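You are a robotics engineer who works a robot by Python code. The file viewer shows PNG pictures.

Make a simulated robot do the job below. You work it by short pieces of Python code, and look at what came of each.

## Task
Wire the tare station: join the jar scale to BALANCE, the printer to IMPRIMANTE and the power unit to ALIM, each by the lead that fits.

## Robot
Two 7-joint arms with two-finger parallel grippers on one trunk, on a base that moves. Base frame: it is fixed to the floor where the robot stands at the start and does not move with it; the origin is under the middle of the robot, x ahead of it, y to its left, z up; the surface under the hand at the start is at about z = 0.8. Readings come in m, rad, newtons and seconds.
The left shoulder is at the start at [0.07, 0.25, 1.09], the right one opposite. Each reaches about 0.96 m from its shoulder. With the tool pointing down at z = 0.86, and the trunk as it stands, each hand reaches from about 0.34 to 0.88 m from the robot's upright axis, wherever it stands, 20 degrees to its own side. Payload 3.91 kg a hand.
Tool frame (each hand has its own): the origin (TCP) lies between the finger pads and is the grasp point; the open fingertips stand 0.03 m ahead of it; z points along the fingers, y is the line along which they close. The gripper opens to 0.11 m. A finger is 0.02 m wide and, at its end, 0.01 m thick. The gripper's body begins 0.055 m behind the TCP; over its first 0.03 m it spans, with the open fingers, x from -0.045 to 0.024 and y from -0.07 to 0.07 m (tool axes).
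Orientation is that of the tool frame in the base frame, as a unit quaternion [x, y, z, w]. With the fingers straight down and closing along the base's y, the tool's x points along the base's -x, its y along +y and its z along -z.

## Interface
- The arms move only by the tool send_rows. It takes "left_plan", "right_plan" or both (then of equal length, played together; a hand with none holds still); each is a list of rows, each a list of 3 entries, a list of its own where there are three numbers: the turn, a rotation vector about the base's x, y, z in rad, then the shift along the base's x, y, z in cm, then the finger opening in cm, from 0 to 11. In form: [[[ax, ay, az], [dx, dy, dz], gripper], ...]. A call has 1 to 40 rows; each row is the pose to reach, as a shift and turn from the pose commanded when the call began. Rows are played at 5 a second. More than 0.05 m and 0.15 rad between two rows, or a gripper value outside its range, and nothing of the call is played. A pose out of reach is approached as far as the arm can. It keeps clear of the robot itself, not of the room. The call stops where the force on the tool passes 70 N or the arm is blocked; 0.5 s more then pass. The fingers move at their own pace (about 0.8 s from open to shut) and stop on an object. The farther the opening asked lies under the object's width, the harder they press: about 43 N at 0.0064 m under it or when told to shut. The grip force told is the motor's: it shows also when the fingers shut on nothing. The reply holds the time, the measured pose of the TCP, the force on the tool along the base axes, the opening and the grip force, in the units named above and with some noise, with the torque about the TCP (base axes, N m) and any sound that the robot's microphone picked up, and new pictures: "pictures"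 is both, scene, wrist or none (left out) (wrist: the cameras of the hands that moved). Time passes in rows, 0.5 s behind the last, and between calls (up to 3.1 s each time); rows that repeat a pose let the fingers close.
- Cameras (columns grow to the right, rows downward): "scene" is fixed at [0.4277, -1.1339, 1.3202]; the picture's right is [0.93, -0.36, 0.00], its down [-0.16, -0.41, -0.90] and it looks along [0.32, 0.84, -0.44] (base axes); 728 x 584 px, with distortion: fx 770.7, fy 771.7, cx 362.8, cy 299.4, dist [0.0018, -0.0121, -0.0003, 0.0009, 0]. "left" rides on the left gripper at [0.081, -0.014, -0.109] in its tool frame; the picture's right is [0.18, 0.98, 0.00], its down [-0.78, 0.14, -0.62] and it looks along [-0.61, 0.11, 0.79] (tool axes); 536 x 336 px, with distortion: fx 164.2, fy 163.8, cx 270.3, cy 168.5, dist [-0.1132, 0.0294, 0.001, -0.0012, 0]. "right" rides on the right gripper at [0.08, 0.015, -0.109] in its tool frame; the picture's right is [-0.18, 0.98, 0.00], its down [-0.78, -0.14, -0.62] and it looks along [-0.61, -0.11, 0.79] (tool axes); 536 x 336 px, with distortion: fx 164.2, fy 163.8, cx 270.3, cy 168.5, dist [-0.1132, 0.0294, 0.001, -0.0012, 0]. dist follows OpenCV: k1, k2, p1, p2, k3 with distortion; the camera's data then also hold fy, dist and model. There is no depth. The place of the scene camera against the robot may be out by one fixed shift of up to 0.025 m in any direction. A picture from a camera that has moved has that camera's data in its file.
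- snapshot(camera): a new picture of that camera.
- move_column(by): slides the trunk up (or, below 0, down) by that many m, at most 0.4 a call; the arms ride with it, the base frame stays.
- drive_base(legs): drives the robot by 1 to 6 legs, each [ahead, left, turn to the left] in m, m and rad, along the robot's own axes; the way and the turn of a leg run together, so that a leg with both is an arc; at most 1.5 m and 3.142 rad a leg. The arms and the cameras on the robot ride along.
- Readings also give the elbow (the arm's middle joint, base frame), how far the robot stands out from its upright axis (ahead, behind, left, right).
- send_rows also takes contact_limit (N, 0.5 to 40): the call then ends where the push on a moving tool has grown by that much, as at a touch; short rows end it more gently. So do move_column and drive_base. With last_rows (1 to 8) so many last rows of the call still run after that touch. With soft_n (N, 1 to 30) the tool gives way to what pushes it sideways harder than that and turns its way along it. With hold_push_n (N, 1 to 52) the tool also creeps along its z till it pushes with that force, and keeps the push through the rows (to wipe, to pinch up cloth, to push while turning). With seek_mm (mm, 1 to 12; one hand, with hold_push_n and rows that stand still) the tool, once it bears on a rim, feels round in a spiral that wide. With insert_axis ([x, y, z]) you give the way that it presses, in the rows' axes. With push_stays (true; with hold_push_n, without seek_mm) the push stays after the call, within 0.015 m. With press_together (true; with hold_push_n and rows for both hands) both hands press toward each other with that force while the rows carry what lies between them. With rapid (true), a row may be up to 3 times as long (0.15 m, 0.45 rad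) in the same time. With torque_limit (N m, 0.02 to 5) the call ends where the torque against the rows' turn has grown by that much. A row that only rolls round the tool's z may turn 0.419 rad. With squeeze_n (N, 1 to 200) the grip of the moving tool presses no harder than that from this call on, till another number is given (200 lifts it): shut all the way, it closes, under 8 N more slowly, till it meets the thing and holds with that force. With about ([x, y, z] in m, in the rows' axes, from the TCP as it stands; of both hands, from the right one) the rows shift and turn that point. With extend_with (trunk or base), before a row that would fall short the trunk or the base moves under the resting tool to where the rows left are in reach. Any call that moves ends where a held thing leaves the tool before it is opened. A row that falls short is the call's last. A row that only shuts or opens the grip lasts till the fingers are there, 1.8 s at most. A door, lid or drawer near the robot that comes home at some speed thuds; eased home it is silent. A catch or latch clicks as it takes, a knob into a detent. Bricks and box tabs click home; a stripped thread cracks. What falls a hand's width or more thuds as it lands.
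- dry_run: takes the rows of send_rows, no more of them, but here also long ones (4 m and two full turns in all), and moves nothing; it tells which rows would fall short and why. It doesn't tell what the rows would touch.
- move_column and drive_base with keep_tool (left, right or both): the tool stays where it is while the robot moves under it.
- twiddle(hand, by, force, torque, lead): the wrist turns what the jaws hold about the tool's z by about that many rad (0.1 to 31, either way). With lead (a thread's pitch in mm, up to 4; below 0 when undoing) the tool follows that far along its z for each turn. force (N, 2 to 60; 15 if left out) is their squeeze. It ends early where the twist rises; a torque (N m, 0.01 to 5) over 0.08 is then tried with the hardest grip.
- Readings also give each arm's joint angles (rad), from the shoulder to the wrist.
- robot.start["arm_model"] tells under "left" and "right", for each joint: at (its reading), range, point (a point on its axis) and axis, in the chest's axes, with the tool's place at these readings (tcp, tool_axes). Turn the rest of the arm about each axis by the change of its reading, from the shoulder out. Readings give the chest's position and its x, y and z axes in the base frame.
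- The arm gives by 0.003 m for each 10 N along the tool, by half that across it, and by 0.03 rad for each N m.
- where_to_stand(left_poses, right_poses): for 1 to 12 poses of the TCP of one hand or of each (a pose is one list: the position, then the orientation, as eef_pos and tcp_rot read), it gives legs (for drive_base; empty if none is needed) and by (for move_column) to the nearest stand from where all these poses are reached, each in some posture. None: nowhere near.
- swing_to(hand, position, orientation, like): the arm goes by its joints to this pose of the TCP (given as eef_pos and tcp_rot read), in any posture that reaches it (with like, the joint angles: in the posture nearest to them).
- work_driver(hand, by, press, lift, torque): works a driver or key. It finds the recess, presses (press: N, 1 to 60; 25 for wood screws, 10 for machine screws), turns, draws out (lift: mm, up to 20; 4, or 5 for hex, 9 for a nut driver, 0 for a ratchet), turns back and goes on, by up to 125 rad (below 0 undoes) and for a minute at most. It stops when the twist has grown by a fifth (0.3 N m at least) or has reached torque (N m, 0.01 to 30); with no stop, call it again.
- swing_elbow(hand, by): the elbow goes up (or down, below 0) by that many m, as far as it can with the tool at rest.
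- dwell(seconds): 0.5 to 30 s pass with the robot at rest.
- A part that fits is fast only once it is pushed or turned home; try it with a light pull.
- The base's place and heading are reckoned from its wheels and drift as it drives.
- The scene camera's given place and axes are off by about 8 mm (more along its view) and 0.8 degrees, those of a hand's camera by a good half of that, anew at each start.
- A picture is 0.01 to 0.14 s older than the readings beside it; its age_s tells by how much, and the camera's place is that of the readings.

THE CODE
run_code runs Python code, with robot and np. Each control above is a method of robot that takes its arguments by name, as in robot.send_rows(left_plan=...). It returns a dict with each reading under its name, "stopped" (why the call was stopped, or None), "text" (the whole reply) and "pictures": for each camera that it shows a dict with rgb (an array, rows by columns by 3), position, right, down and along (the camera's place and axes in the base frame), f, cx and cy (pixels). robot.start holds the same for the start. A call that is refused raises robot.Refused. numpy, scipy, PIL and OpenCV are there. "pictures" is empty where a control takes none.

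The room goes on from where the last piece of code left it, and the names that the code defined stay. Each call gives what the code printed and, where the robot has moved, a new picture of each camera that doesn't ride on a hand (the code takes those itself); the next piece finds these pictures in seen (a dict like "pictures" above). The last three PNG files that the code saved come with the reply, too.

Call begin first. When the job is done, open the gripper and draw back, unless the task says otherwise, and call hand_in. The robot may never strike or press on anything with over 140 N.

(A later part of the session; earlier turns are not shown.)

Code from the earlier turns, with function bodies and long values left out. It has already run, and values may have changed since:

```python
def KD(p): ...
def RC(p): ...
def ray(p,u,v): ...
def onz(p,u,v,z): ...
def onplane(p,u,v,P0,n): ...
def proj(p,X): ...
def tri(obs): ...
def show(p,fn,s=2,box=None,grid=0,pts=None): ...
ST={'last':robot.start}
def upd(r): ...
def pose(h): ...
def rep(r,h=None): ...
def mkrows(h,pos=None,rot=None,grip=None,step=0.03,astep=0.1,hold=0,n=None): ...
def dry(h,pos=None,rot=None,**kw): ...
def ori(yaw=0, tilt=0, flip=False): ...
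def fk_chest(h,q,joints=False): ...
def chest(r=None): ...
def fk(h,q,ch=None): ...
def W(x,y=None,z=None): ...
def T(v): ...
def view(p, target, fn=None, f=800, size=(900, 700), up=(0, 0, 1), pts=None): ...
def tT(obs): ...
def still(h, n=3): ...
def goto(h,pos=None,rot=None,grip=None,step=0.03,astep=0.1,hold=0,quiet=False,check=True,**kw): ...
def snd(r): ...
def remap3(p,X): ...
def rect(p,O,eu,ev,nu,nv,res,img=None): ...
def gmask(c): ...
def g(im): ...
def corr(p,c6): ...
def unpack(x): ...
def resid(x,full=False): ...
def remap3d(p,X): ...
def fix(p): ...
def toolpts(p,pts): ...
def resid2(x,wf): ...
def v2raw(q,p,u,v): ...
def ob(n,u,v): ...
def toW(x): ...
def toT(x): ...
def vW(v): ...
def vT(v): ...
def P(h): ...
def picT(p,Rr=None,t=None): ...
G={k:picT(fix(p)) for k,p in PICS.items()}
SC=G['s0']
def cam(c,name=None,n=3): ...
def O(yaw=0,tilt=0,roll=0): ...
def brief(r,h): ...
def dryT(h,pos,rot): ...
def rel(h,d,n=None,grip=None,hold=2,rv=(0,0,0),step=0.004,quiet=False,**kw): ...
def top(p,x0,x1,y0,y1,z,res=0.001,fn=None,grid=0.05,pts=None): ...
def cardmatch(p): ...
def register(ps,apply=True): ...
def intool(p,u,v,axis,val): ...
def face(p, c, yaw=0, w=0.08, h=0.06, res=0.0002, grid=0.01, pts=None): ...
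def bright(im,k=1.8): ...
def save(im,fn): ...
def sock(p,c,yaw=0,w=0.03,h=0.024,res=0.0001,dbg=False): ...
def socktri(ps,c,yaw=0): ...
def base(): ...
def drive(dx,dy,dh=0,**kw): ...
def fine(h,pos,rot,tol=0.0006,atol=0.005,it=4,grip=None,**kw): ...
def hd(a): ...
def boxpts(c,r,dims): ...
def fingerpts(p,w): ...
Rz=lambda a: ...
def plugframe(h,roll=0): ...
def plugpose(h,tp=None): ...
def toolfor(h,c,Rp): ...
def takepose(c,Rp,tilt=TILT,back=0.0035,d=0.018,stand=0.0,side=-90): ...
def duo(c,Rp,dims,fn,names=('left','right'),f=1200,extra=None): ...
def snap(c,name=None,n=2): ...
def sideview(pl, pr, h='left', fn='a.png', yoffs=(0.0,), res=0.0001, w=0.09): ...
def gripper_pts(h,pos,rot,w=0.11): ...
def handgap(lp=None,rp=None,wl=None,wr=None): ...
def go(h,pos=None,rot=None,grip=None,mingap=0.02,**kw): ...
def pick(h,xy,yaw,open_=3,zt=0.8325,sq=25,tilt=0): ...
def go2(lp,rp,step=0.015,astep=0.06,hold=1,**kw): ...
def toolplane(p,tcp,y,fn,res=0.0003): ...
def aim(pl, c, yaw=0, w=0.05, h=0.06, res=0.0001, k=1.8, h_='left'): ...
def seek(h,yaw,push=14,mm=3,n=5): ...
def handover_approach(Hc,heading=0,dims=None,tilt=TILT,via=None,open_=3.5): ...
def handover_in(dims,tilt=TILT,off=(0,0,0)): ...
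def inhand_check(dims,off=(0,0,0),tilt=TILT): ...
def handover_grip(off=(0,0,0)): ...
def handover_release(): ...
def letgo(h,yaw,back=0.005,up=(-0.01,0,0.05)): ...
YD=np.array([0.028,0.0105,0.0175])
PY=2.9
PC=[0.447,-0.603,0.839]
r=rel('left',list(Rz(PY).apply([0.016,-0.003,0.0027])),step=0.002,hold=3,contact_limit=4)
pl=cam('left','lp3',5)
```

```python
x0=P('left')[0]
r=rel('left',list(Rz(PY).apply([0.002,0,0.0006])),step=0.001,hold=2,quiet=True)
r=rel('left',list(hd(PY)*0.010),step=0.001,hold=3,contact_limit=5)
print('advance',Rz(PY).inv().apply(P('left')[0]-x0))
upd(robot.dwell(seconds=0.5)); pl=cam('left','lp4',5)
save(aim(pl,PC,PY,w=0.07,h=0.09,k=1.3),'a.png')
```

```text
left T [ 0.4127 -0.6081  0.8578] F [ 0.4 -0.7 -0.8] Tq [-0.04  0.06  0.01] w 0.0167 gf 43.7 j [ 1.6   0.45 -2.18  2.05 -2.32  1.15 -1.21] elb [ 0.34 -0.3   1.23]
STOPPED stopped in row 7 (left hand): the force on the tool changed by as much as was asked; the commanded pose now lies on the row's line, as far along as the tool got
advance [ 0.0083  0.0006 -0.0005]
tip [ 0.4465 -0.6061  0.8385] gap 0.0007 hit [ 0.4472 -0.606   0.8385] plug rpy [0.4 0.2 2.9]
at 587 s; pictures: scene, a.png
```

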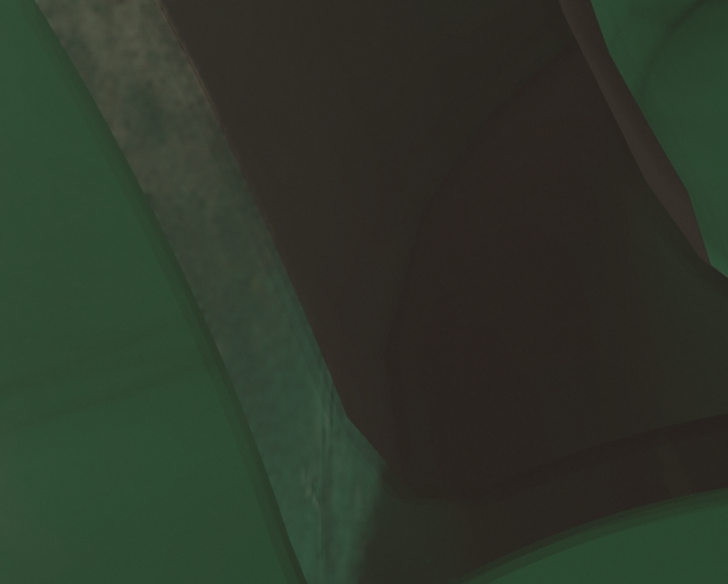

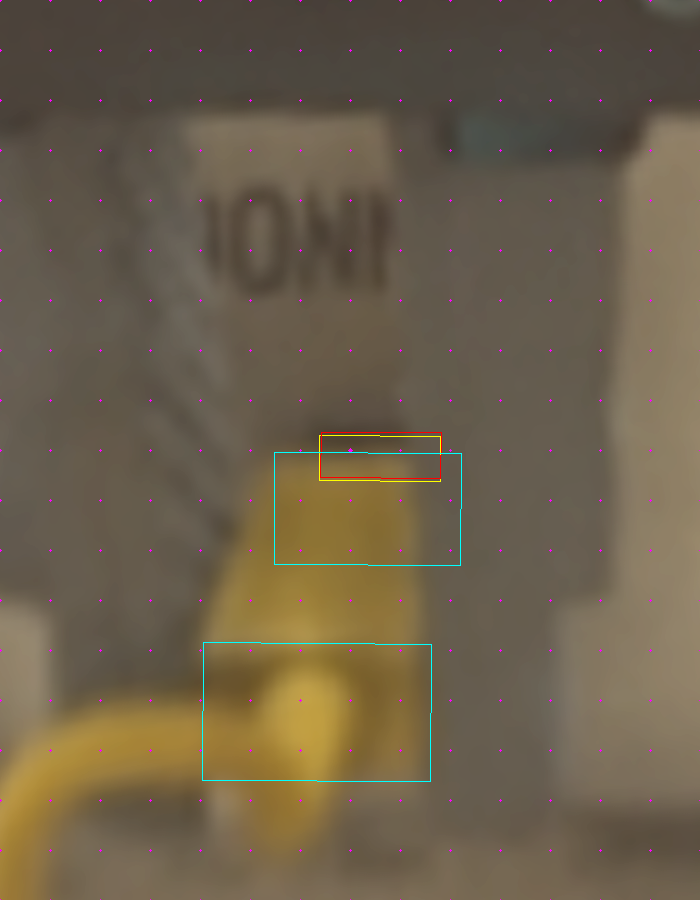

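```python
xt=P('left')[0]
r=rel('left',list(Rz(PY).apply([-0.001,0,0.0008])),step=0.001,hold=2,quiet=True)
r=seek('left',PY,push=14,mm=3)
print('from touch',Rz(PY).inv().apply(P('left')[0]-xt))
upd(robot.dwell(seconds=0.5)); pl=cam('left','lp5',5)
save(aim(pl,PC,PY,w=0.07,h=0.09,k=1.6),'a.png')
```

```text
left T [ 0.4218 -0.6082  0.8596] F [-6.6 -0.2 -1.3] Tq [ 0.   -0.03 -0.03] w 0.0167 gf 43.3 j [ 1.61  0.45 -2.17  2.01 -2.24  1.12 -1.27] elb [ 0.34 -0.29  1.23]
STOPPED stopped in row 5 (left hand): it sank and bears again, or is held from two sides; the commanded pose is now the measured one
  >> heard: snap
moved mm (along,left,up) [10.6  0.6  1.4]
["left joints allow a turn about the tool's z of: [1.92, -5.236]", 'the left tool went since the first touch: [0.007, 0.0013, 0.0009]', 'heard: snap', 'stopped in row 5 (left hand): it sank and bears again, or is held from two sides; the commanded pose is now the measured one']
from touch [ 0.0091 -0.0006  0.0018]
tip [ 0.457  -0.6054  0.8391] gap -0.0098 hit [ 0.4472 -0.606   0.8395] plug rpy [0.2 2.4 3.2]
at 592 s; pictures: scene, a.png
```

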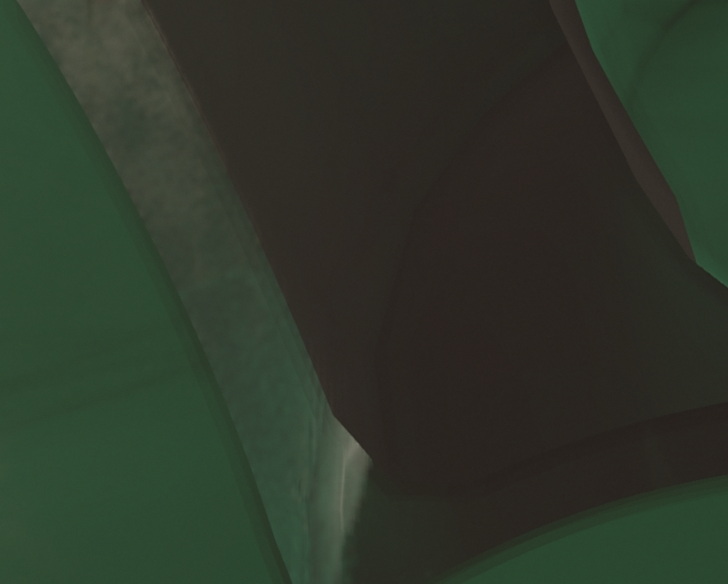

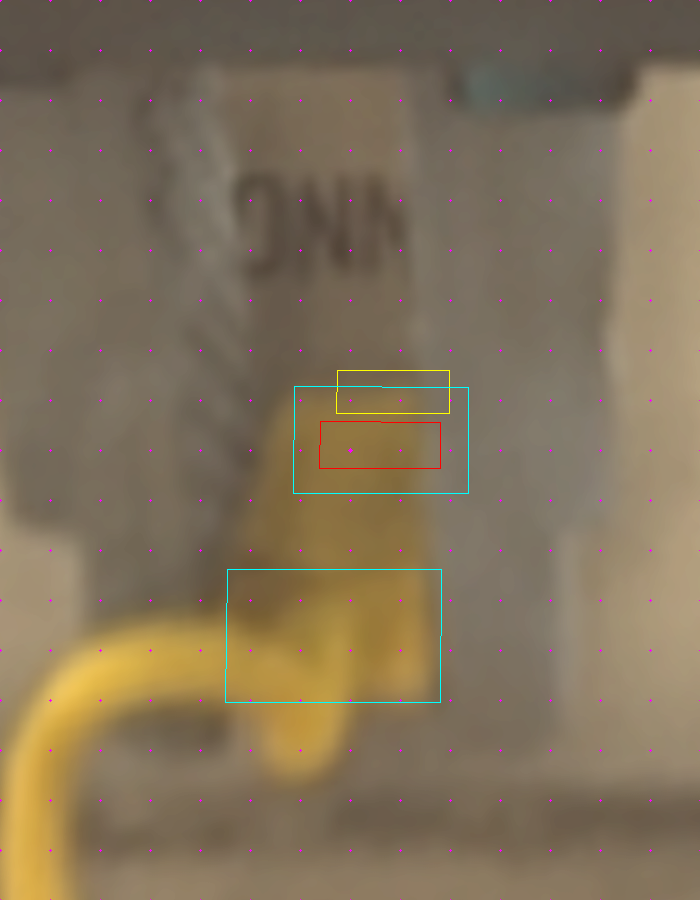

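```python
def along(r,h,yaw): return vT(r[h+'_mean force'])@hd(yaw)
def home(h,yaw,fmax=13.5,n=10,step=0.0015):
    p0=P(h)[0]
    for i in range(n):
        r=rel(h,list(hd(yaw)*step),step=0.001,hold=3,quiet=True); snd(r)
        f=along(r,h,yaw); print('  push %.1f N, moved %.1f mm'%(-f,1000*(P(h)[0]-p0)@hd(yaw)), np.round(vT(r[h+'_mean force']),1))
        if f<-fmax or (P(h)[0]-p0)@hd(yaw)>0.006: break
def tug(h,yaw,fmax=3.5,n=12):
    p0=P(h)[0]
    for i in range(n):
        f=along(ST['last'],h,yaw) if h+'_mean force' in ST['last'] else 0
        r=rel(h,list(-hd(yaw)*(0.003 if f<-8 else 0.001)),step=0.001,hold=3,quiet=True); snd(r)
        f=along(r,h,yaw); print('  pull %.1f N, moved %.1f mm'%(f,1000*(P(h)[0]-p0)@hd(yaw)))
        if f>fmax or (P(h)[0]-p0)@hd(yaw)<-0.004: break
home('left',PY); tug('left',PY)
```

```text
push 3.7 N, moved 0.0 mm [-3.7 -0.3  3. ]
  push 8.3 N, moved 0.1 mm [-8.4  0.5  3. ]
  push 11.8 N, moved 0.1 mm [-11.8   0.    3.2]
  push 11.2 N, moved 2.2 mm [-11.2  -1.2   0.6]
  push 13.3 N, moved 2.2 mm [-13.4   1.    3.3]
  push 13.1 N, moved 3.8 mm [-13.1   0.    3.3]
  push 14.8 N, moved 4.4 mm [-14.8  -0.4   3.3]
  pull -7.8 N, moved -0.1 mm
  pull -6.5 N, moved -0.1 mm
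  pull -4.0 N, moved -0.1 mm
  pull -2.2 N, moved -0.2 mm
  pull 1.5 N, moved -0.2 mm
  pull 4.2 N, moved -0.3 mm
at 606 s; pictures: scene
```

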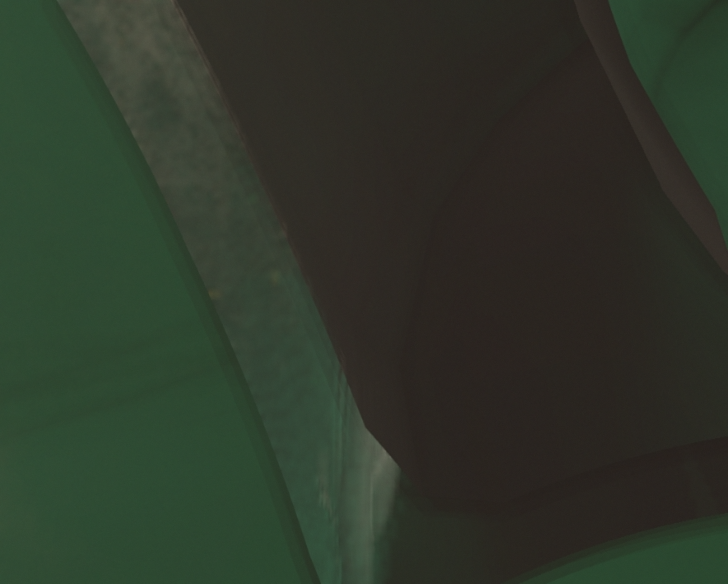

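```python
r=rel('left',list(hd(PY)*0.0015),step=0.001,hold=3)
r=rel('left',[0,0,0],grip=3.2,hold=4)
r=rel('left',[-0.025,0,0.045],step=0.005,hold=1,contact_limit=4)
r=rel('left',[-0.01,0.0,0.04],step=0.008,hold=2,grip=8,contact_limit=6)
upd(robot.dwell(seconds=0.5)); pl=cam('left','lp6',4); view(pl,[0.44,-0.62,0.84],'a.png',f=700)
go('left',[0.44,-0.58,1.02],O(0,0),quiet=True)
go('left',[0.525,-0.59,0.99],O(0,0),hold=2); upd(robot.dwell(seconds=0.5)); pl=cam('left','lp7',4); print(pl['position'])
top(pl,0.38,0.50,-0.70,-0.52,0.843,res=0.0002,fn='b.png',grid=0.01)
```

```text
left T [ 0.4259 -0.6079  0.8582] F [-0.  -1.3  2.5] Tq [ 0.01 -0.1   0.01] w 0.0167 gf 42.8 j [ 1.61  0.45 -2.16  2.   -2.24  1.11 -1.28] elb [ 0.34 -0.3   1.23]
left T [ 0.4266 -0.608   0.8589] F [ 0.  -0.2  0.7] Tq [ 0.    0.01 -0.03] w 0.0319 gf 0.0 j [ 1.61  0.45 -2.16  2.   -2.24  1.11 -1.28] elb [ 0.34 -0.3   1.23]
left T [ 0.4007 -0.6078  0.9026] F [-0.4 -0.2  0.1] Tq [0. 0. 0.] w 0.0319 gf 0.2 j [ 1.68  0.48 -2.13  2.12 -2.18  1.18 -1.25] elb [ 0.33 -0.28  1.25]
left T [ 0.3924 -0.6069  0.9441] F [ 0.2 -0.2  0. ] Tq [-0.   -0.02 -0.05] w 0.0801 gf 0.0 j [ 1.77  0.5  -2.1   2.18 -2.09  1.22 -1.26] elb [ 0.32 -0.28  1.28]
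left T [ 0.5257 -0.5895  0.9894] F [ 0.5 -0.2  0.2] Tq [ 0.02 -0.04  0.02] w 0.0801 gf 0.1 j [ 1.77  0.47 -1.97  1.6  -1.4   1.26 -2.08] elb [ 0.33 -0.29  1.29]
[ 0.4394 -0.6098  1.1034]
at 617 s; pictures: scene, a.png, b.png
```

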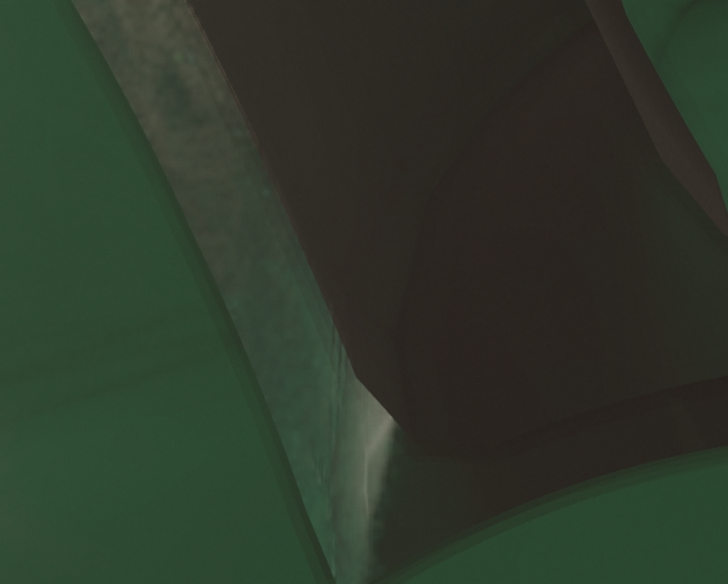

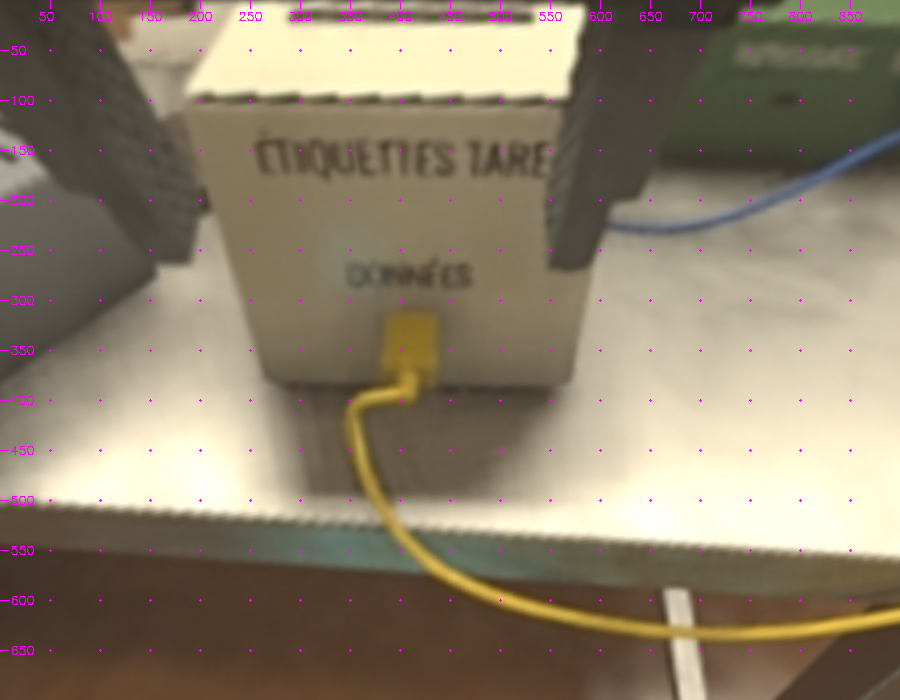

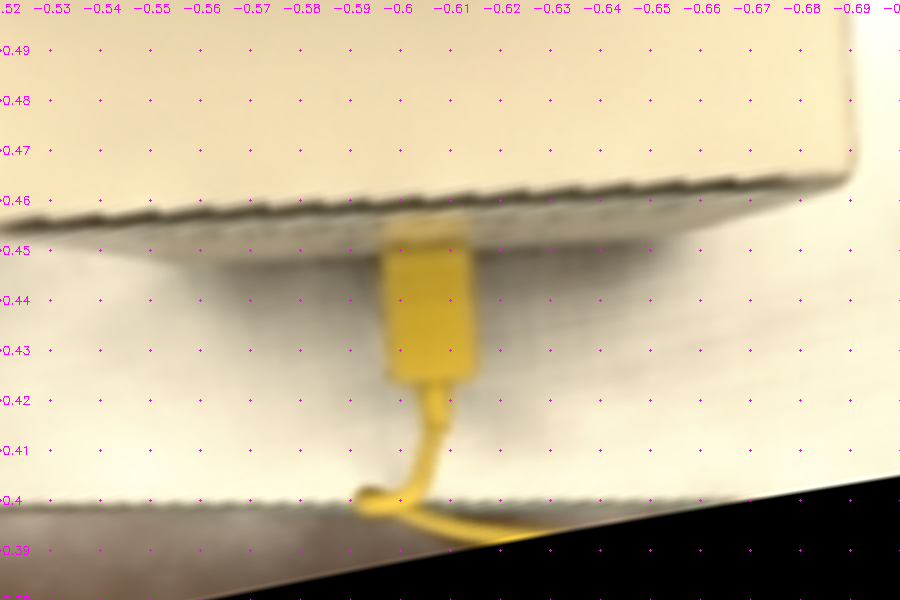

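```python
go('left',[0.47,-0.52,1.14],O(0,25),grip=3.5,quiet=True)
go('right',*toolfor('right',[0.46,-0.90,1.24],plugframe(-20,0)),step=0.012,quiet=True)
drive(0.13,0)
upd(robot.dwell(seconds=1.0)); pl=cam('left'); register([pl],True)
go('right',*toolfor('right',[0.58,-0.88,1.12],plugframe(-10,15)),step=0.010,quiet=True)
upd(robot.dwell(seconds=1.0)); show(cam('right'),'a.png',2); show(cam('left'),'b.png',2)
```

```text
base (array([ 0.0333, -0.7098]), np.float64(0.014575349739178583)) None
matches [53] dx,dy,dyaw [ 0.0025 -0.0008 -0.0013] res 0.11396036884588057
at 630 s; pictures: scene, a.png, b.png
```

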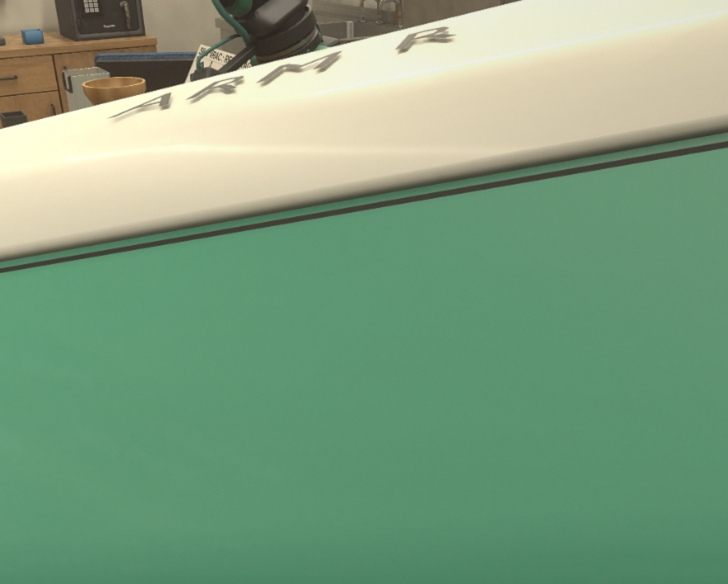

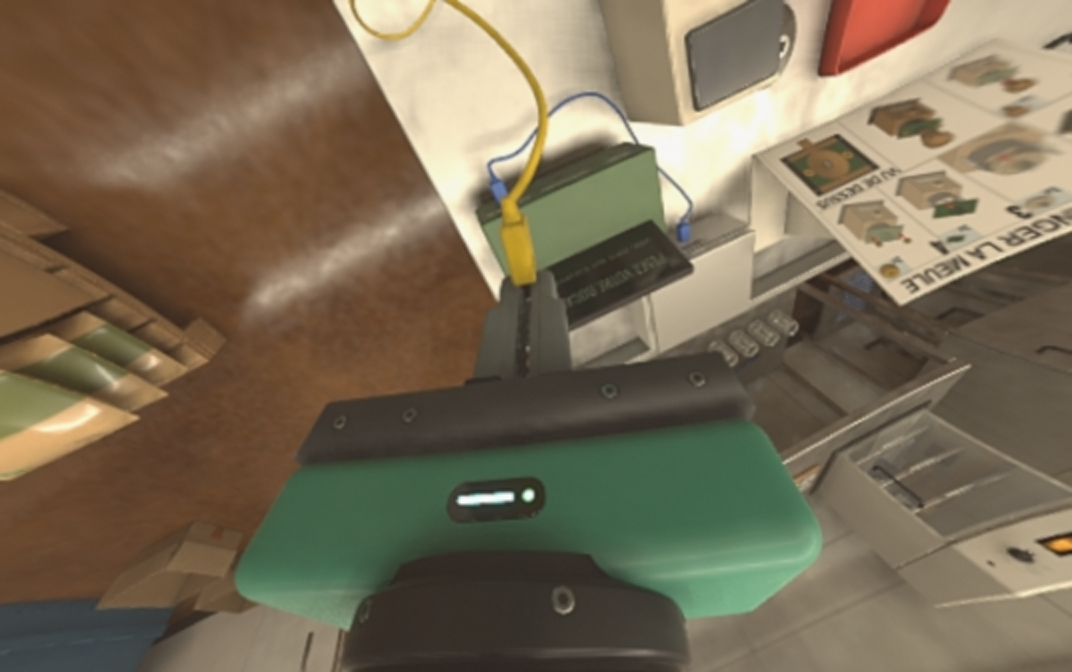

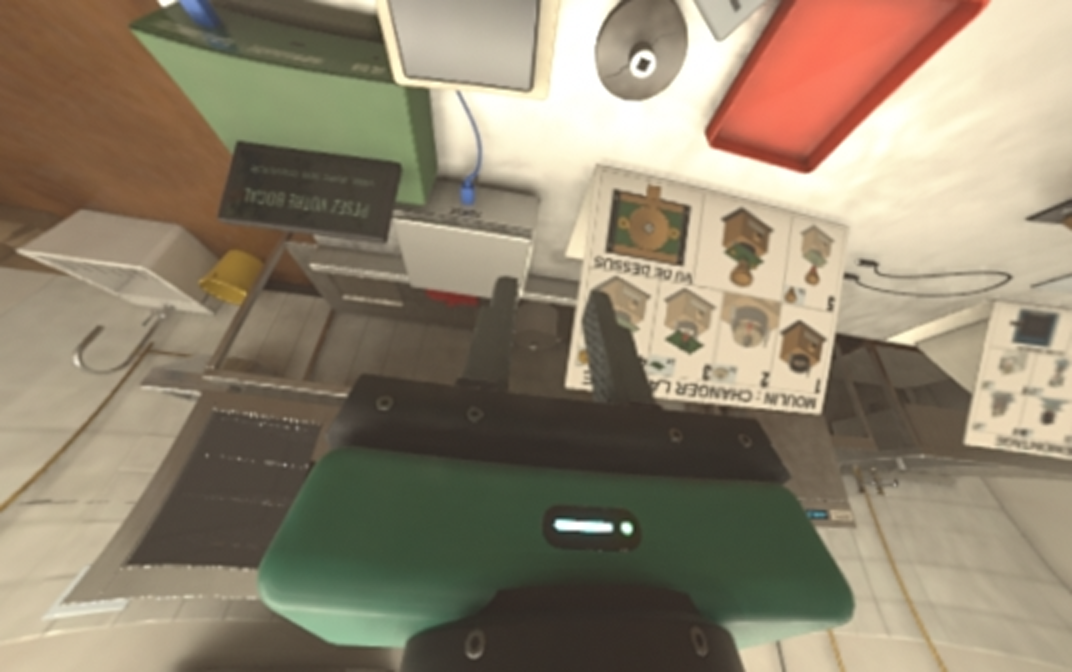

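```python
handover_approach(np.array([0.59,-0.79,1.0]),0,YD,via=([0.56,-0.65,1.12],O(0,25,-40)))
```

```text
right T [ 0.6138 -0.8063  1.0173] F [-0.1 -0.2  0.1] Tq [-0.   -0.02  0.  ] w 0.0033 gf 26.7 j [ 1.52  0.82 -1.67  1.8  -1.08  0.82 -2.41] elb [ 0.39 -1.24  1.2 ]
left T [ 0.5579 -0.7461  1.0433] F [ 0.1 -0.2 -0.2] Tq [-0.04  0.02  0.  ] w 0.0347 gf 0.2 j [ 1.61  0.56 -1.76  2.12 -2.3   0.74 -1.05] elb [ 0.45 -0.26  1.23]
at 638 s; pictures: scene, a.png, b.png
```

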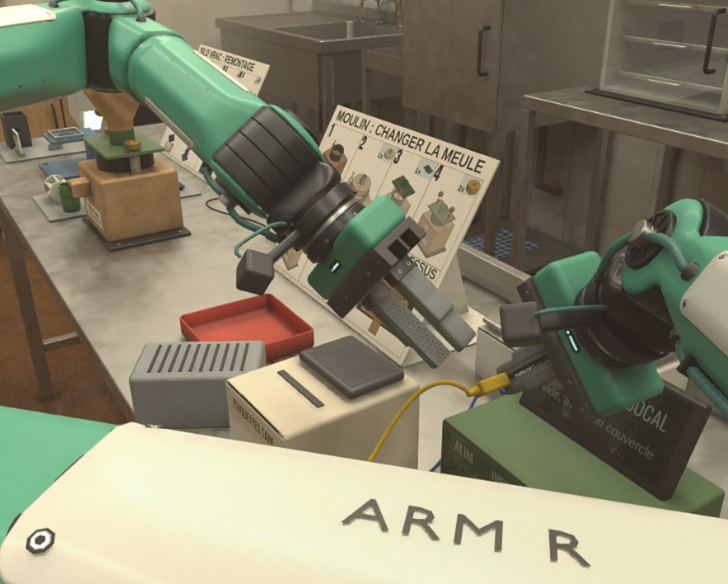

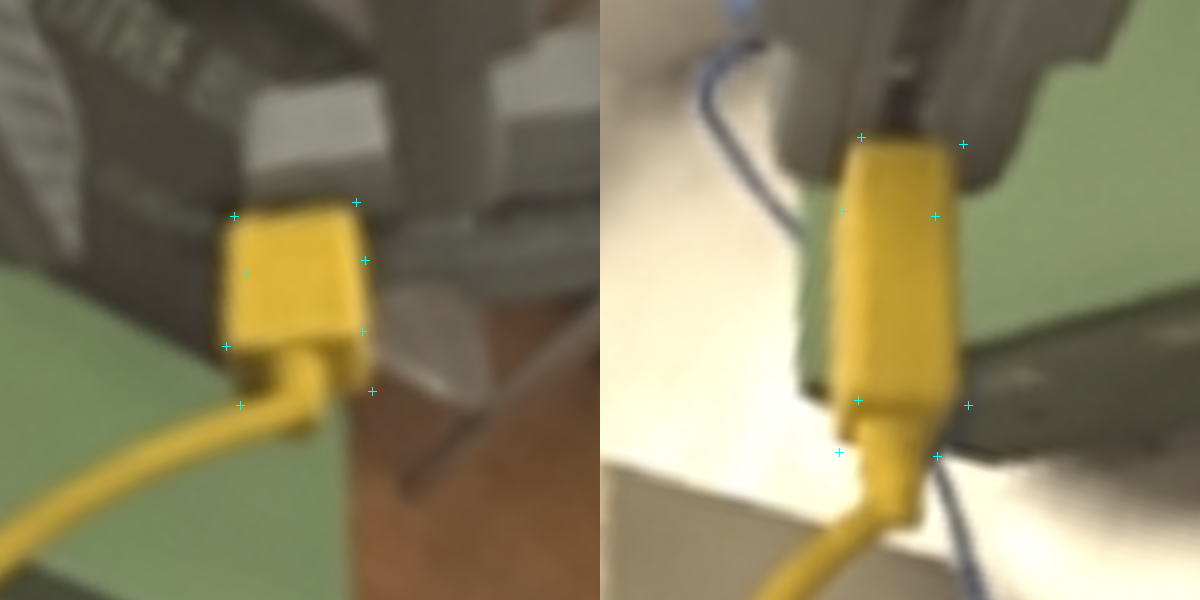

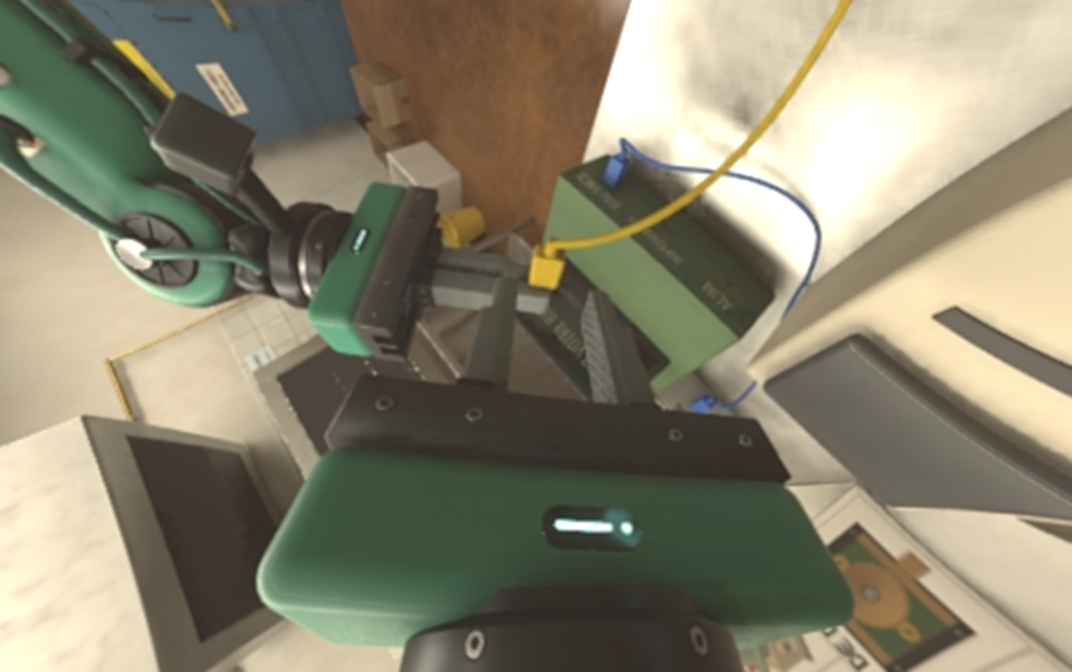

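```python
OFF=np.array([0.0,0.0005,0.0])
handover_in(YD,off=OFF+[-0.001,0,0])
inhand_check(YD,OFF)
```

```text
fine left d mm [ 0.5  0.9 -0.9] drot deg [-0.2  -0.31  0.22] F [ 0.1 -0.4 -0.1] it 1
plug in left tool [-0.0018  0.      0.0192]
plug in left tool [-0.0028  0.      0.0196] by readings [-0.0037 -0.0009  0.0196] fingertip corner behind body front mm 3.0
at 644 s; pictures: scene, a.png
```

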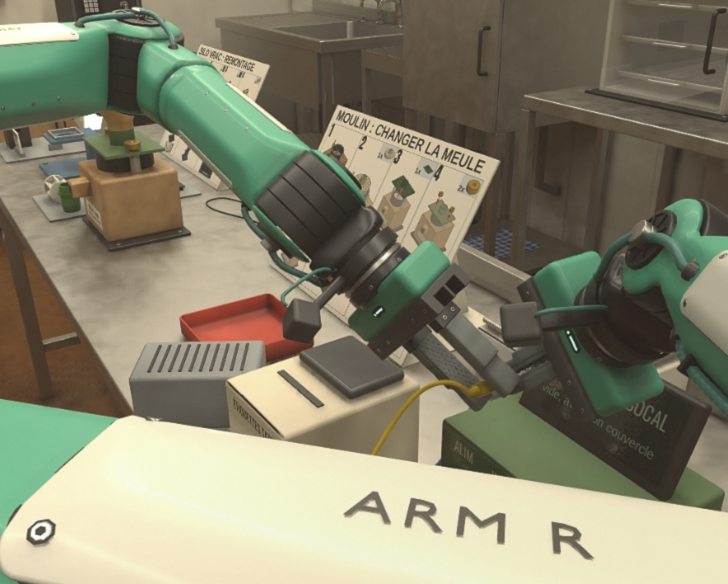

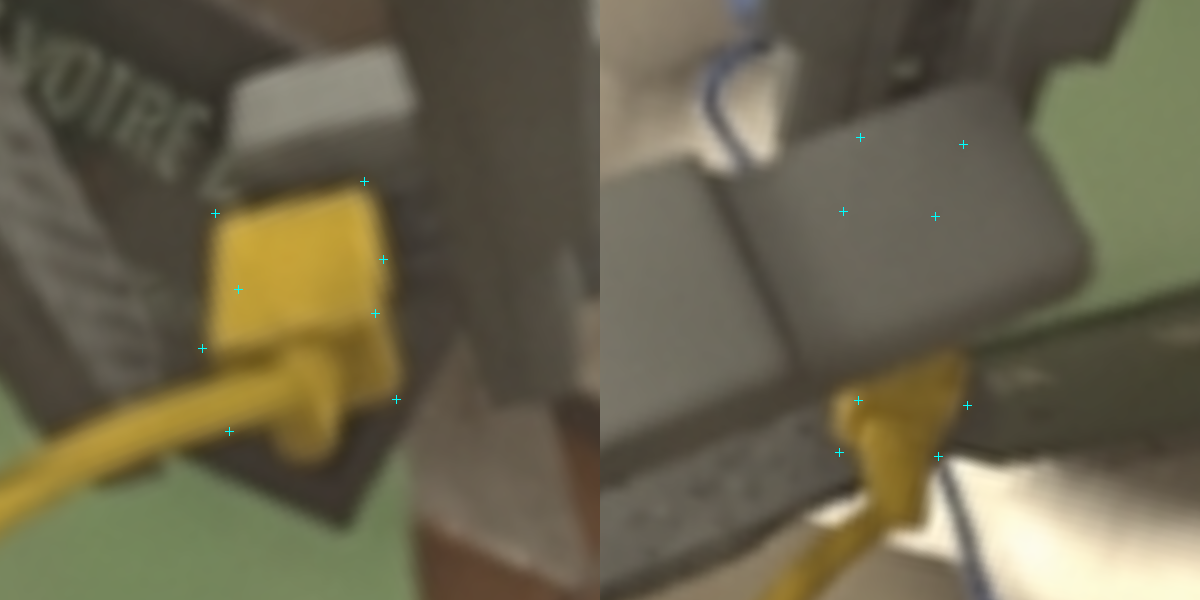

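```python
r=rel('left',[-0.001,0,0],step=0.001,hold=2,quiet=True)
handover_grip(OFF)
if 0.0155<ST['last']['left_width']<0.018:
    pl,pr=handover_release()
    sideview(pl,pr,fn='b.png',yoffs=(-0.006,-0.0185))
```

```text
left T [ 0.5778 -0.7785  1.0114] F [-0.3 -0.1  0. ] Tq [ 0.01  0.01 -0.03] w 0.0167 gf 43.1 j [ 1.54  0.46 -1.77  2.01 -2.38  0.72 -1.04] elb [ 0.47 -0.29  1.21]
right T [ 0.6144 -0.8076  1.0168] F [ 0.2 -0.  -0.1] Tq [-0.02 -0.04 -0.01] w 0.0033 gf 26.3 j [ 1.51  0.83 -1.67  1.8  -1.08  0.82 -2.42] elb [ 0.39 -1.24  1.2 ]
[-0.0034  0.      0.0185] [-0.1501  0.2358  0.0469]
right T [ 0.6248 -0.8436  1.0512] F [ 0.3  0.3 -0.1] Tq [ 0.02 -0.04 -0.03] w 0.0305 gf 0.0 j [ 1.54  0.88 -1.62  1.77 -1.01  0.93 -2.47] elb [ 0.37 -1.25  1.21]
at 651 s; pictures: scene, a.png, b.png
```

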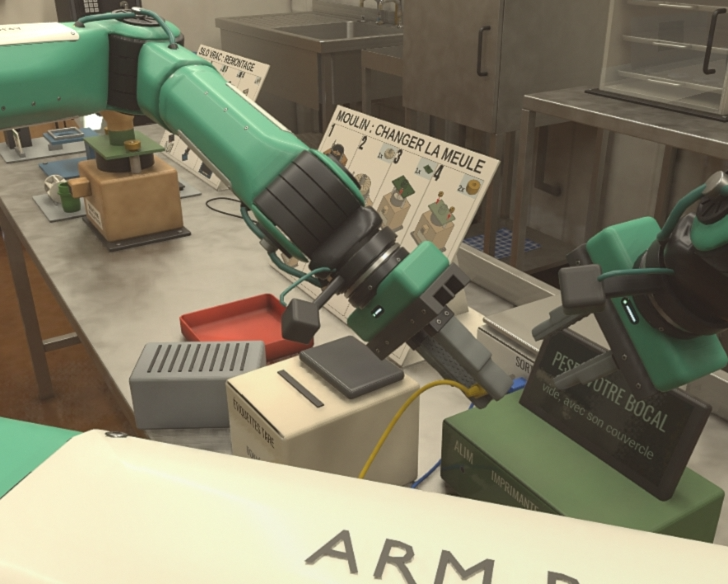

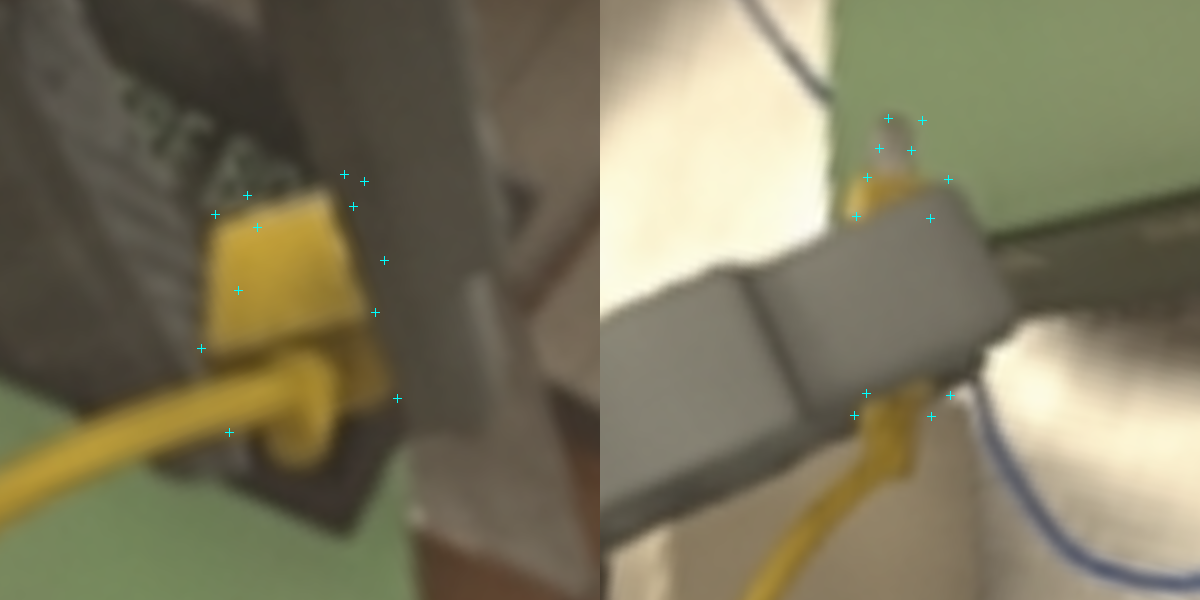

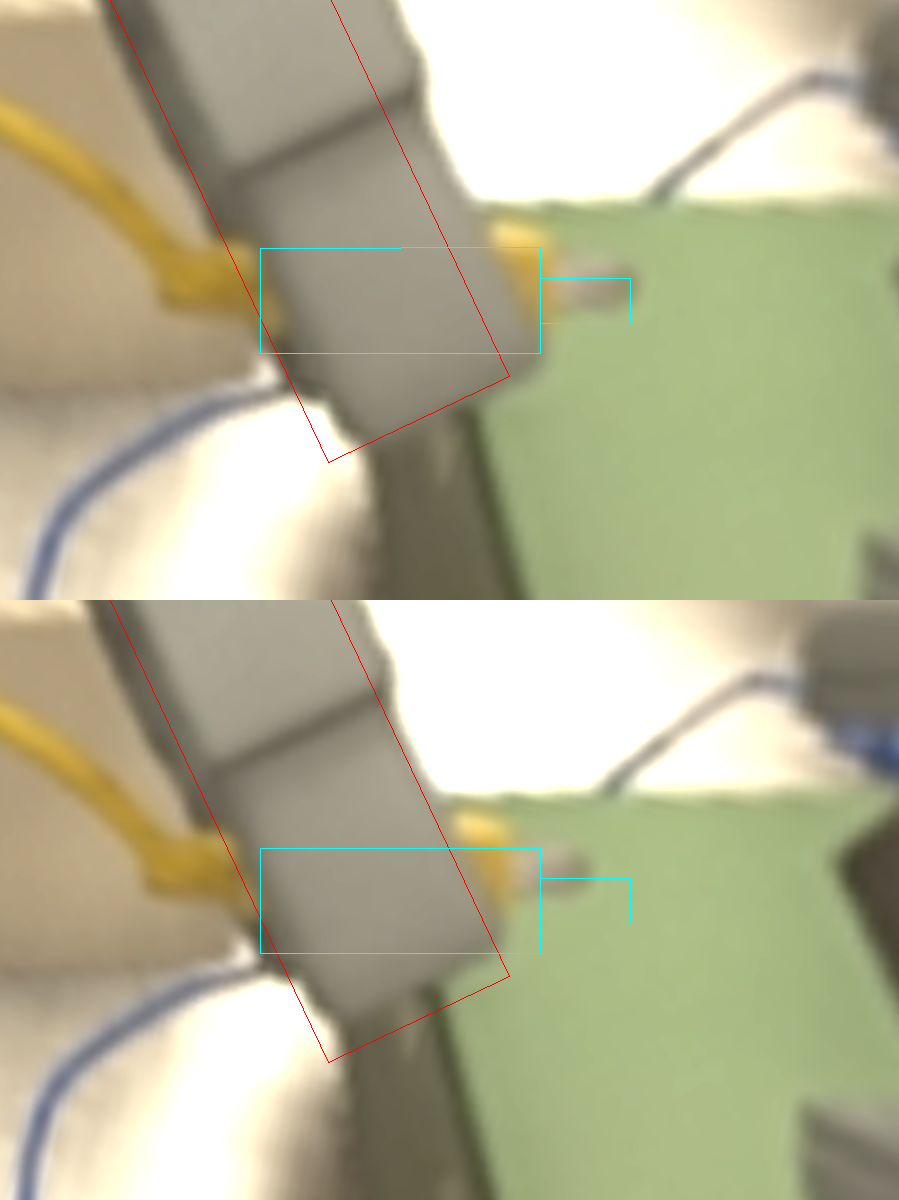

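```python
go('right',[0.52,-1.08,1.15],O(0,0,20),quiet=True)
go('left',*toolfor('left',[0.59,-0.783,0.97],plugframe(0,0)),step=0.012,astep=0.06,quiet=True)
go('left',*toolfor('left',[0.597,-0.783,0.925],plugframe(0,0)),step=0.01,hold=2,contact_limit=4)
upd(robot.dwell(seconds=0.5)); pl=cam('left','li1',4)
go('left',*toolfor('left',[0.600,-0.783,0.840],plugframe(0,0)),step=0.006,hold=2,contact_limit=4)
upd(robot.dwell(seconds=0.5)); pl=cam('left','li2',5)
IC=[0.638,-0.782,0.840]
save(np.hstack([aim(G['li1'],IC,w=0.07,h=0.09,k=1.8),aim(pl,IC,w=0.07,h=0.09,k=1.8)]),'a.png'); show(pl,'b.png',2)
```

```text
left T [ 0.5868 -0.7839  0.9413] F [-0.1 -0.2 -0.3] Tq [-0.02 -0.01  0.  ] w 0.0167 gf 42.4 j [ 1.72  0.06 -2.02  1.74 -1.97  1.18 -1.32] elb [ 0.5  -0.45  1.27]
left T [ 0.5898 -0.7831  0.854 ] F [ 0.3 -0.1  0.1] Tq [-0.01 -0.02  0.02] w 0.0167 gf 43.8 j [ 1.58  0.02 -2.12  1.65 -2.1   1.1  -1.26] elb [ 0.5  -0.46  1.22]
tip [ 0.6205 -0.7814  0.9247] gap 0.0175 hit [ 0.638  -0.7813  0.9248] plug rpy [ 0.1 -0.1  0.2]
tip [ 0.624  -0.7808  0.8397] gap 0.014 hit [ 0.638  -0.7807  0.8397] plug rpy [ 0.2 -0.1  0.2]
at 666 s; pictures: scene, a.png, b.png
```

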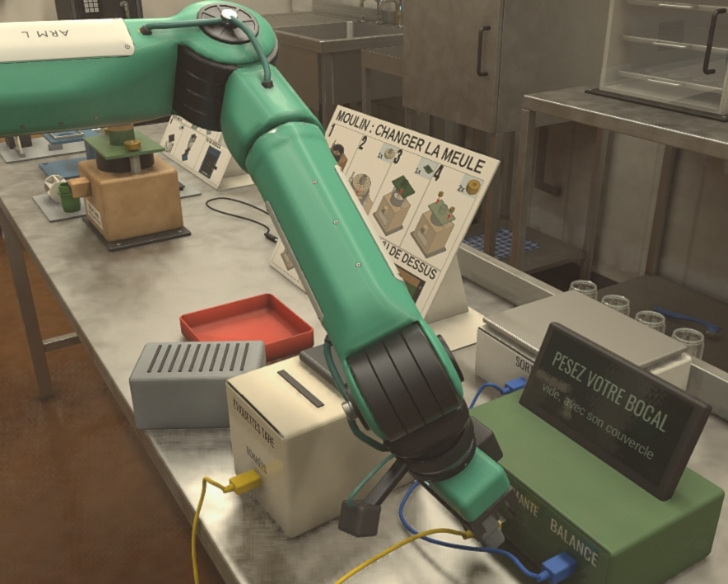

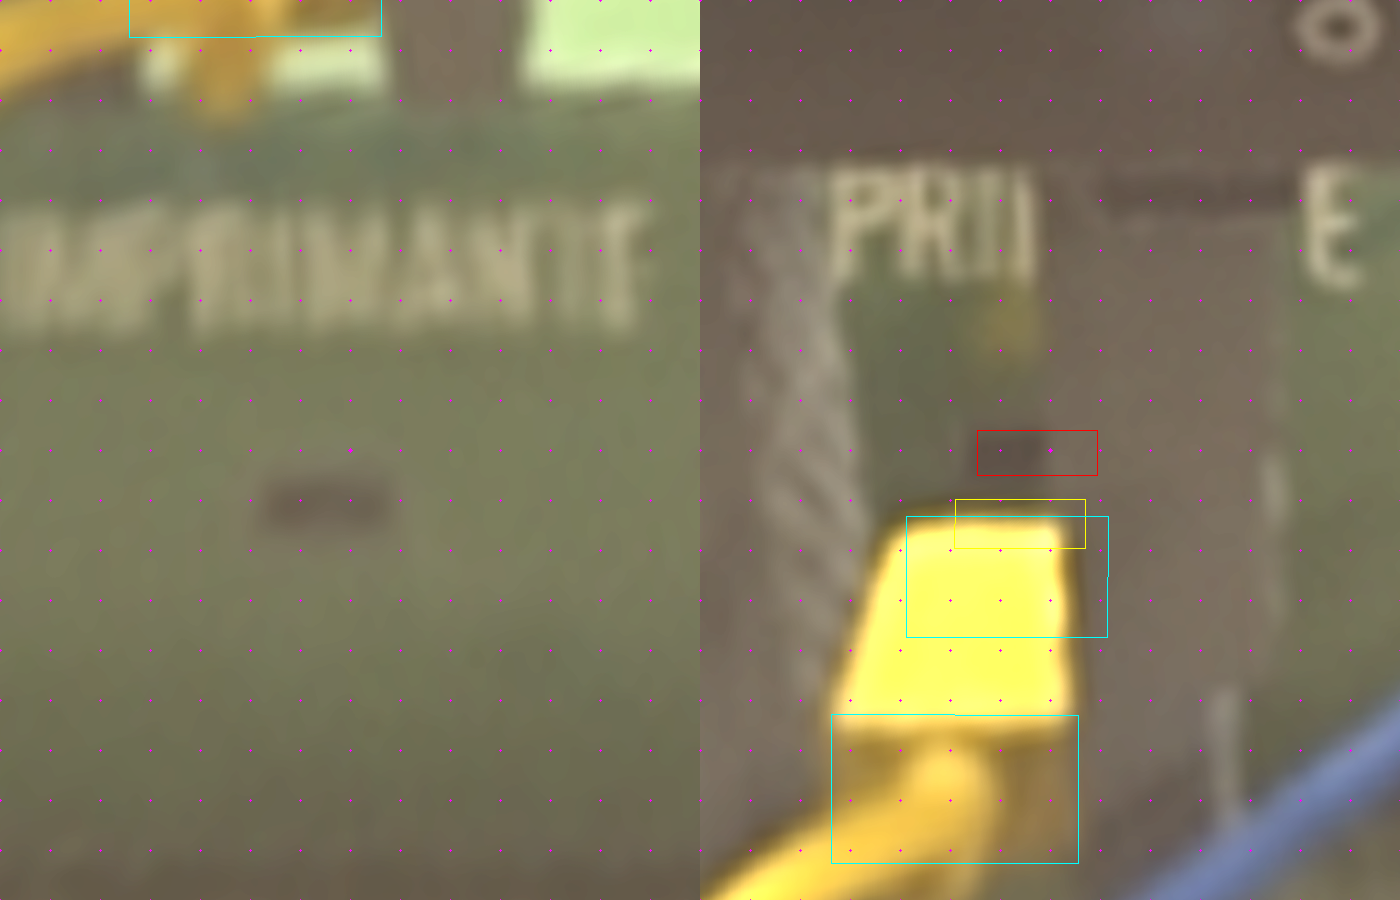

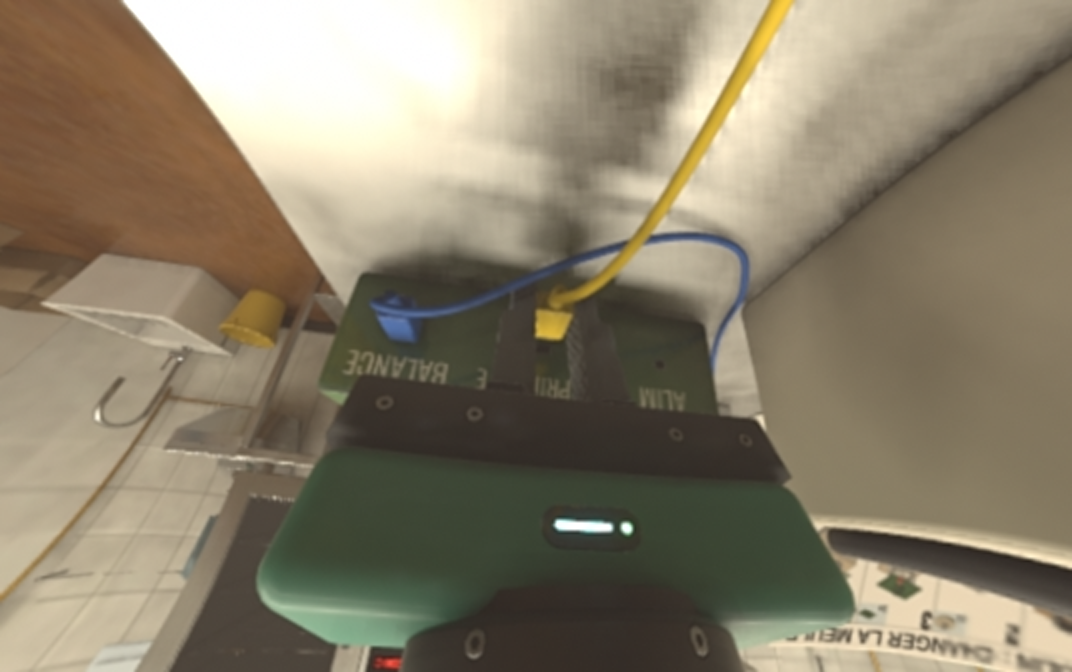

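```python
r=rel('left',[0.007,-0.0004,0.0005],step=0.001,hold=3,contact_limit=3)
upd(robot.dwell(seconds=0.5)); pl=cam('left','li3',6)
save(aim(pl,IC,w=0.07,h=0.09,k=2.0),'a.png')
```

```text
left T [ 0.597  -0.7824  0.8547] F [ 0.  -0.3  0. ] Tq [ 0.01 -0.01  0.02] w 0.0167 gf 43.0 j [ 1.58  0.02 -2.12  1.63 -2.1   1.1  -1.28] elb [ 0.5  -0.46  1.22]
tip [ 0.6301 -0.7826  0.8389] gap 0.0079 hit [ 0.638  -0.7825  0.839 ] plug rpy [ 0.  -0.1  0.2]
at 669 s; pictures: scene, a.png
```

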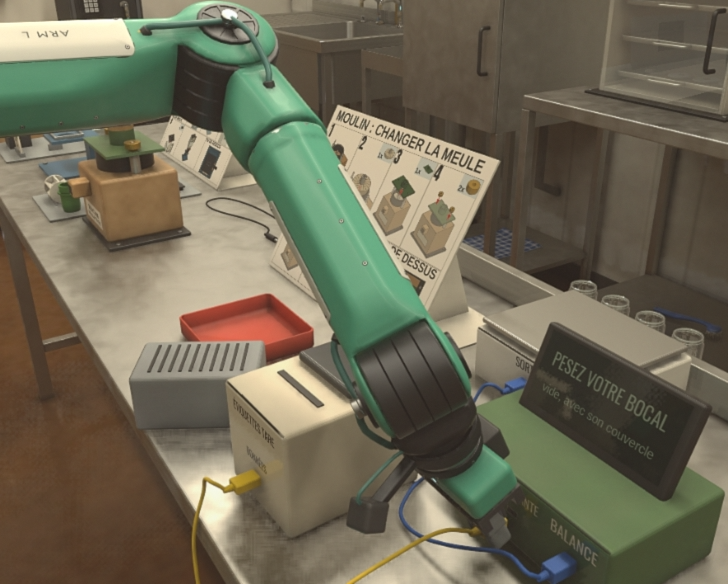

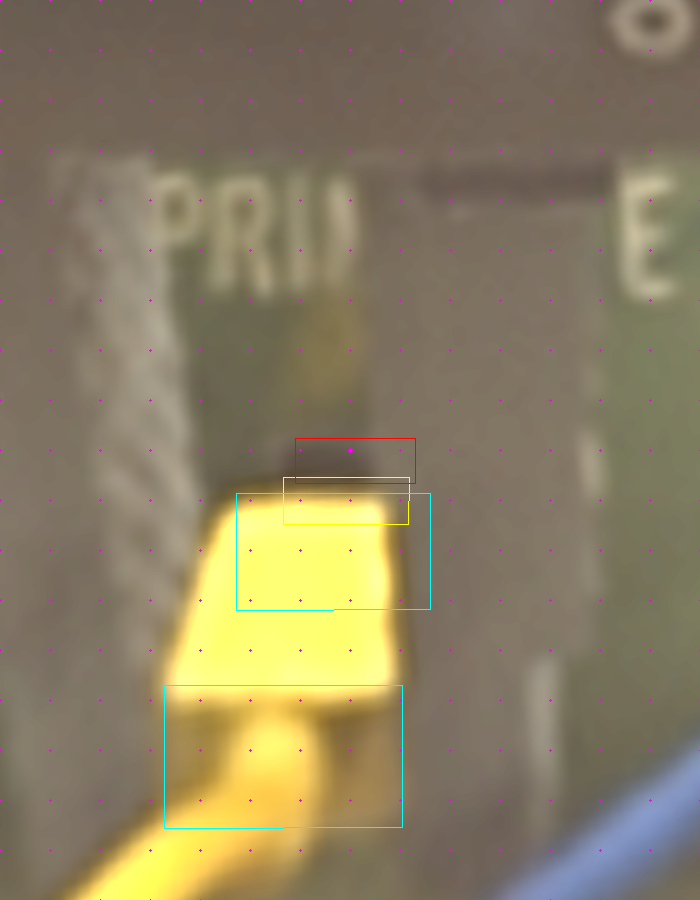

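```python
x0=P('left')[0]
r=rel('left',[0.012,0,0.0003],step=0.001,hold=3,contact_limit=4)
print('advance',P('left')[0]-x0)
r=seek('left',0,push=14,mm=3)
print('total',P('left')[0]-x0)
upd(robot.dwell(seconds=0.5)); pl=cam('left','li4',5)
save(aim(pl,IC,w=0.07,h=0.09,k=2.0),'a.png')
```

```text
left T [ 0.6027 -0.7822  0.854 ] F [0.3 0.  2.8] Tq [ 0.01 -0.11  0.  ] w 0.0167 gf 43.2 j [ 1.58  0.02 -2.11  1.61 -2.09  1.09 -1.3 ] elb [ 0.5  -0.46  1.22]
STOPPED stopped in row 9 (left hand): the force on the tool changed by as much as was asked; the commanded pose now lies on the row's line, as far along as the tool got
advance [ 0.0057  0.0002 -0.0007]
left T [ 0.61   -0.7835  0.8559] F [-7.9  0.2  2. ] Tq [ 0.   -0.08  0.01] w 0.0167 gf 43.2 j [ 1.58  0.03 -2.1   1.58 -2.02  1.07 -1.38] elb [ 0.5  -0.46  1.22]
STOPPED stopped in row 5 (left hand): it sank and bears again, or is held from two sides; the commanded pose is now the measured one
  >> heard: snap
moved mm (along,left,up) [ 7.4 -1.3  1.9]
["left joints allow a turn about the tool's z of: [1.745, -5.061]", 'the left tool went since the first touch: [0.0069, 0.0015, 0.0013]', 'heard: snap', 'stopped in row 5 (left hand): it sank and bears again, or is held from two sides; the commanded pose is now the measured one']
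total [ 0.0131 -0.0011  0.0012]
tip [ 0.6444 -0.7812  0.8401] gap -0.0064 hit [ 0.638  -0.7811  0.8403] plug rpy [ 0.1  2.1 -0.2]
at 676 s; pictures: scene, a.png
```

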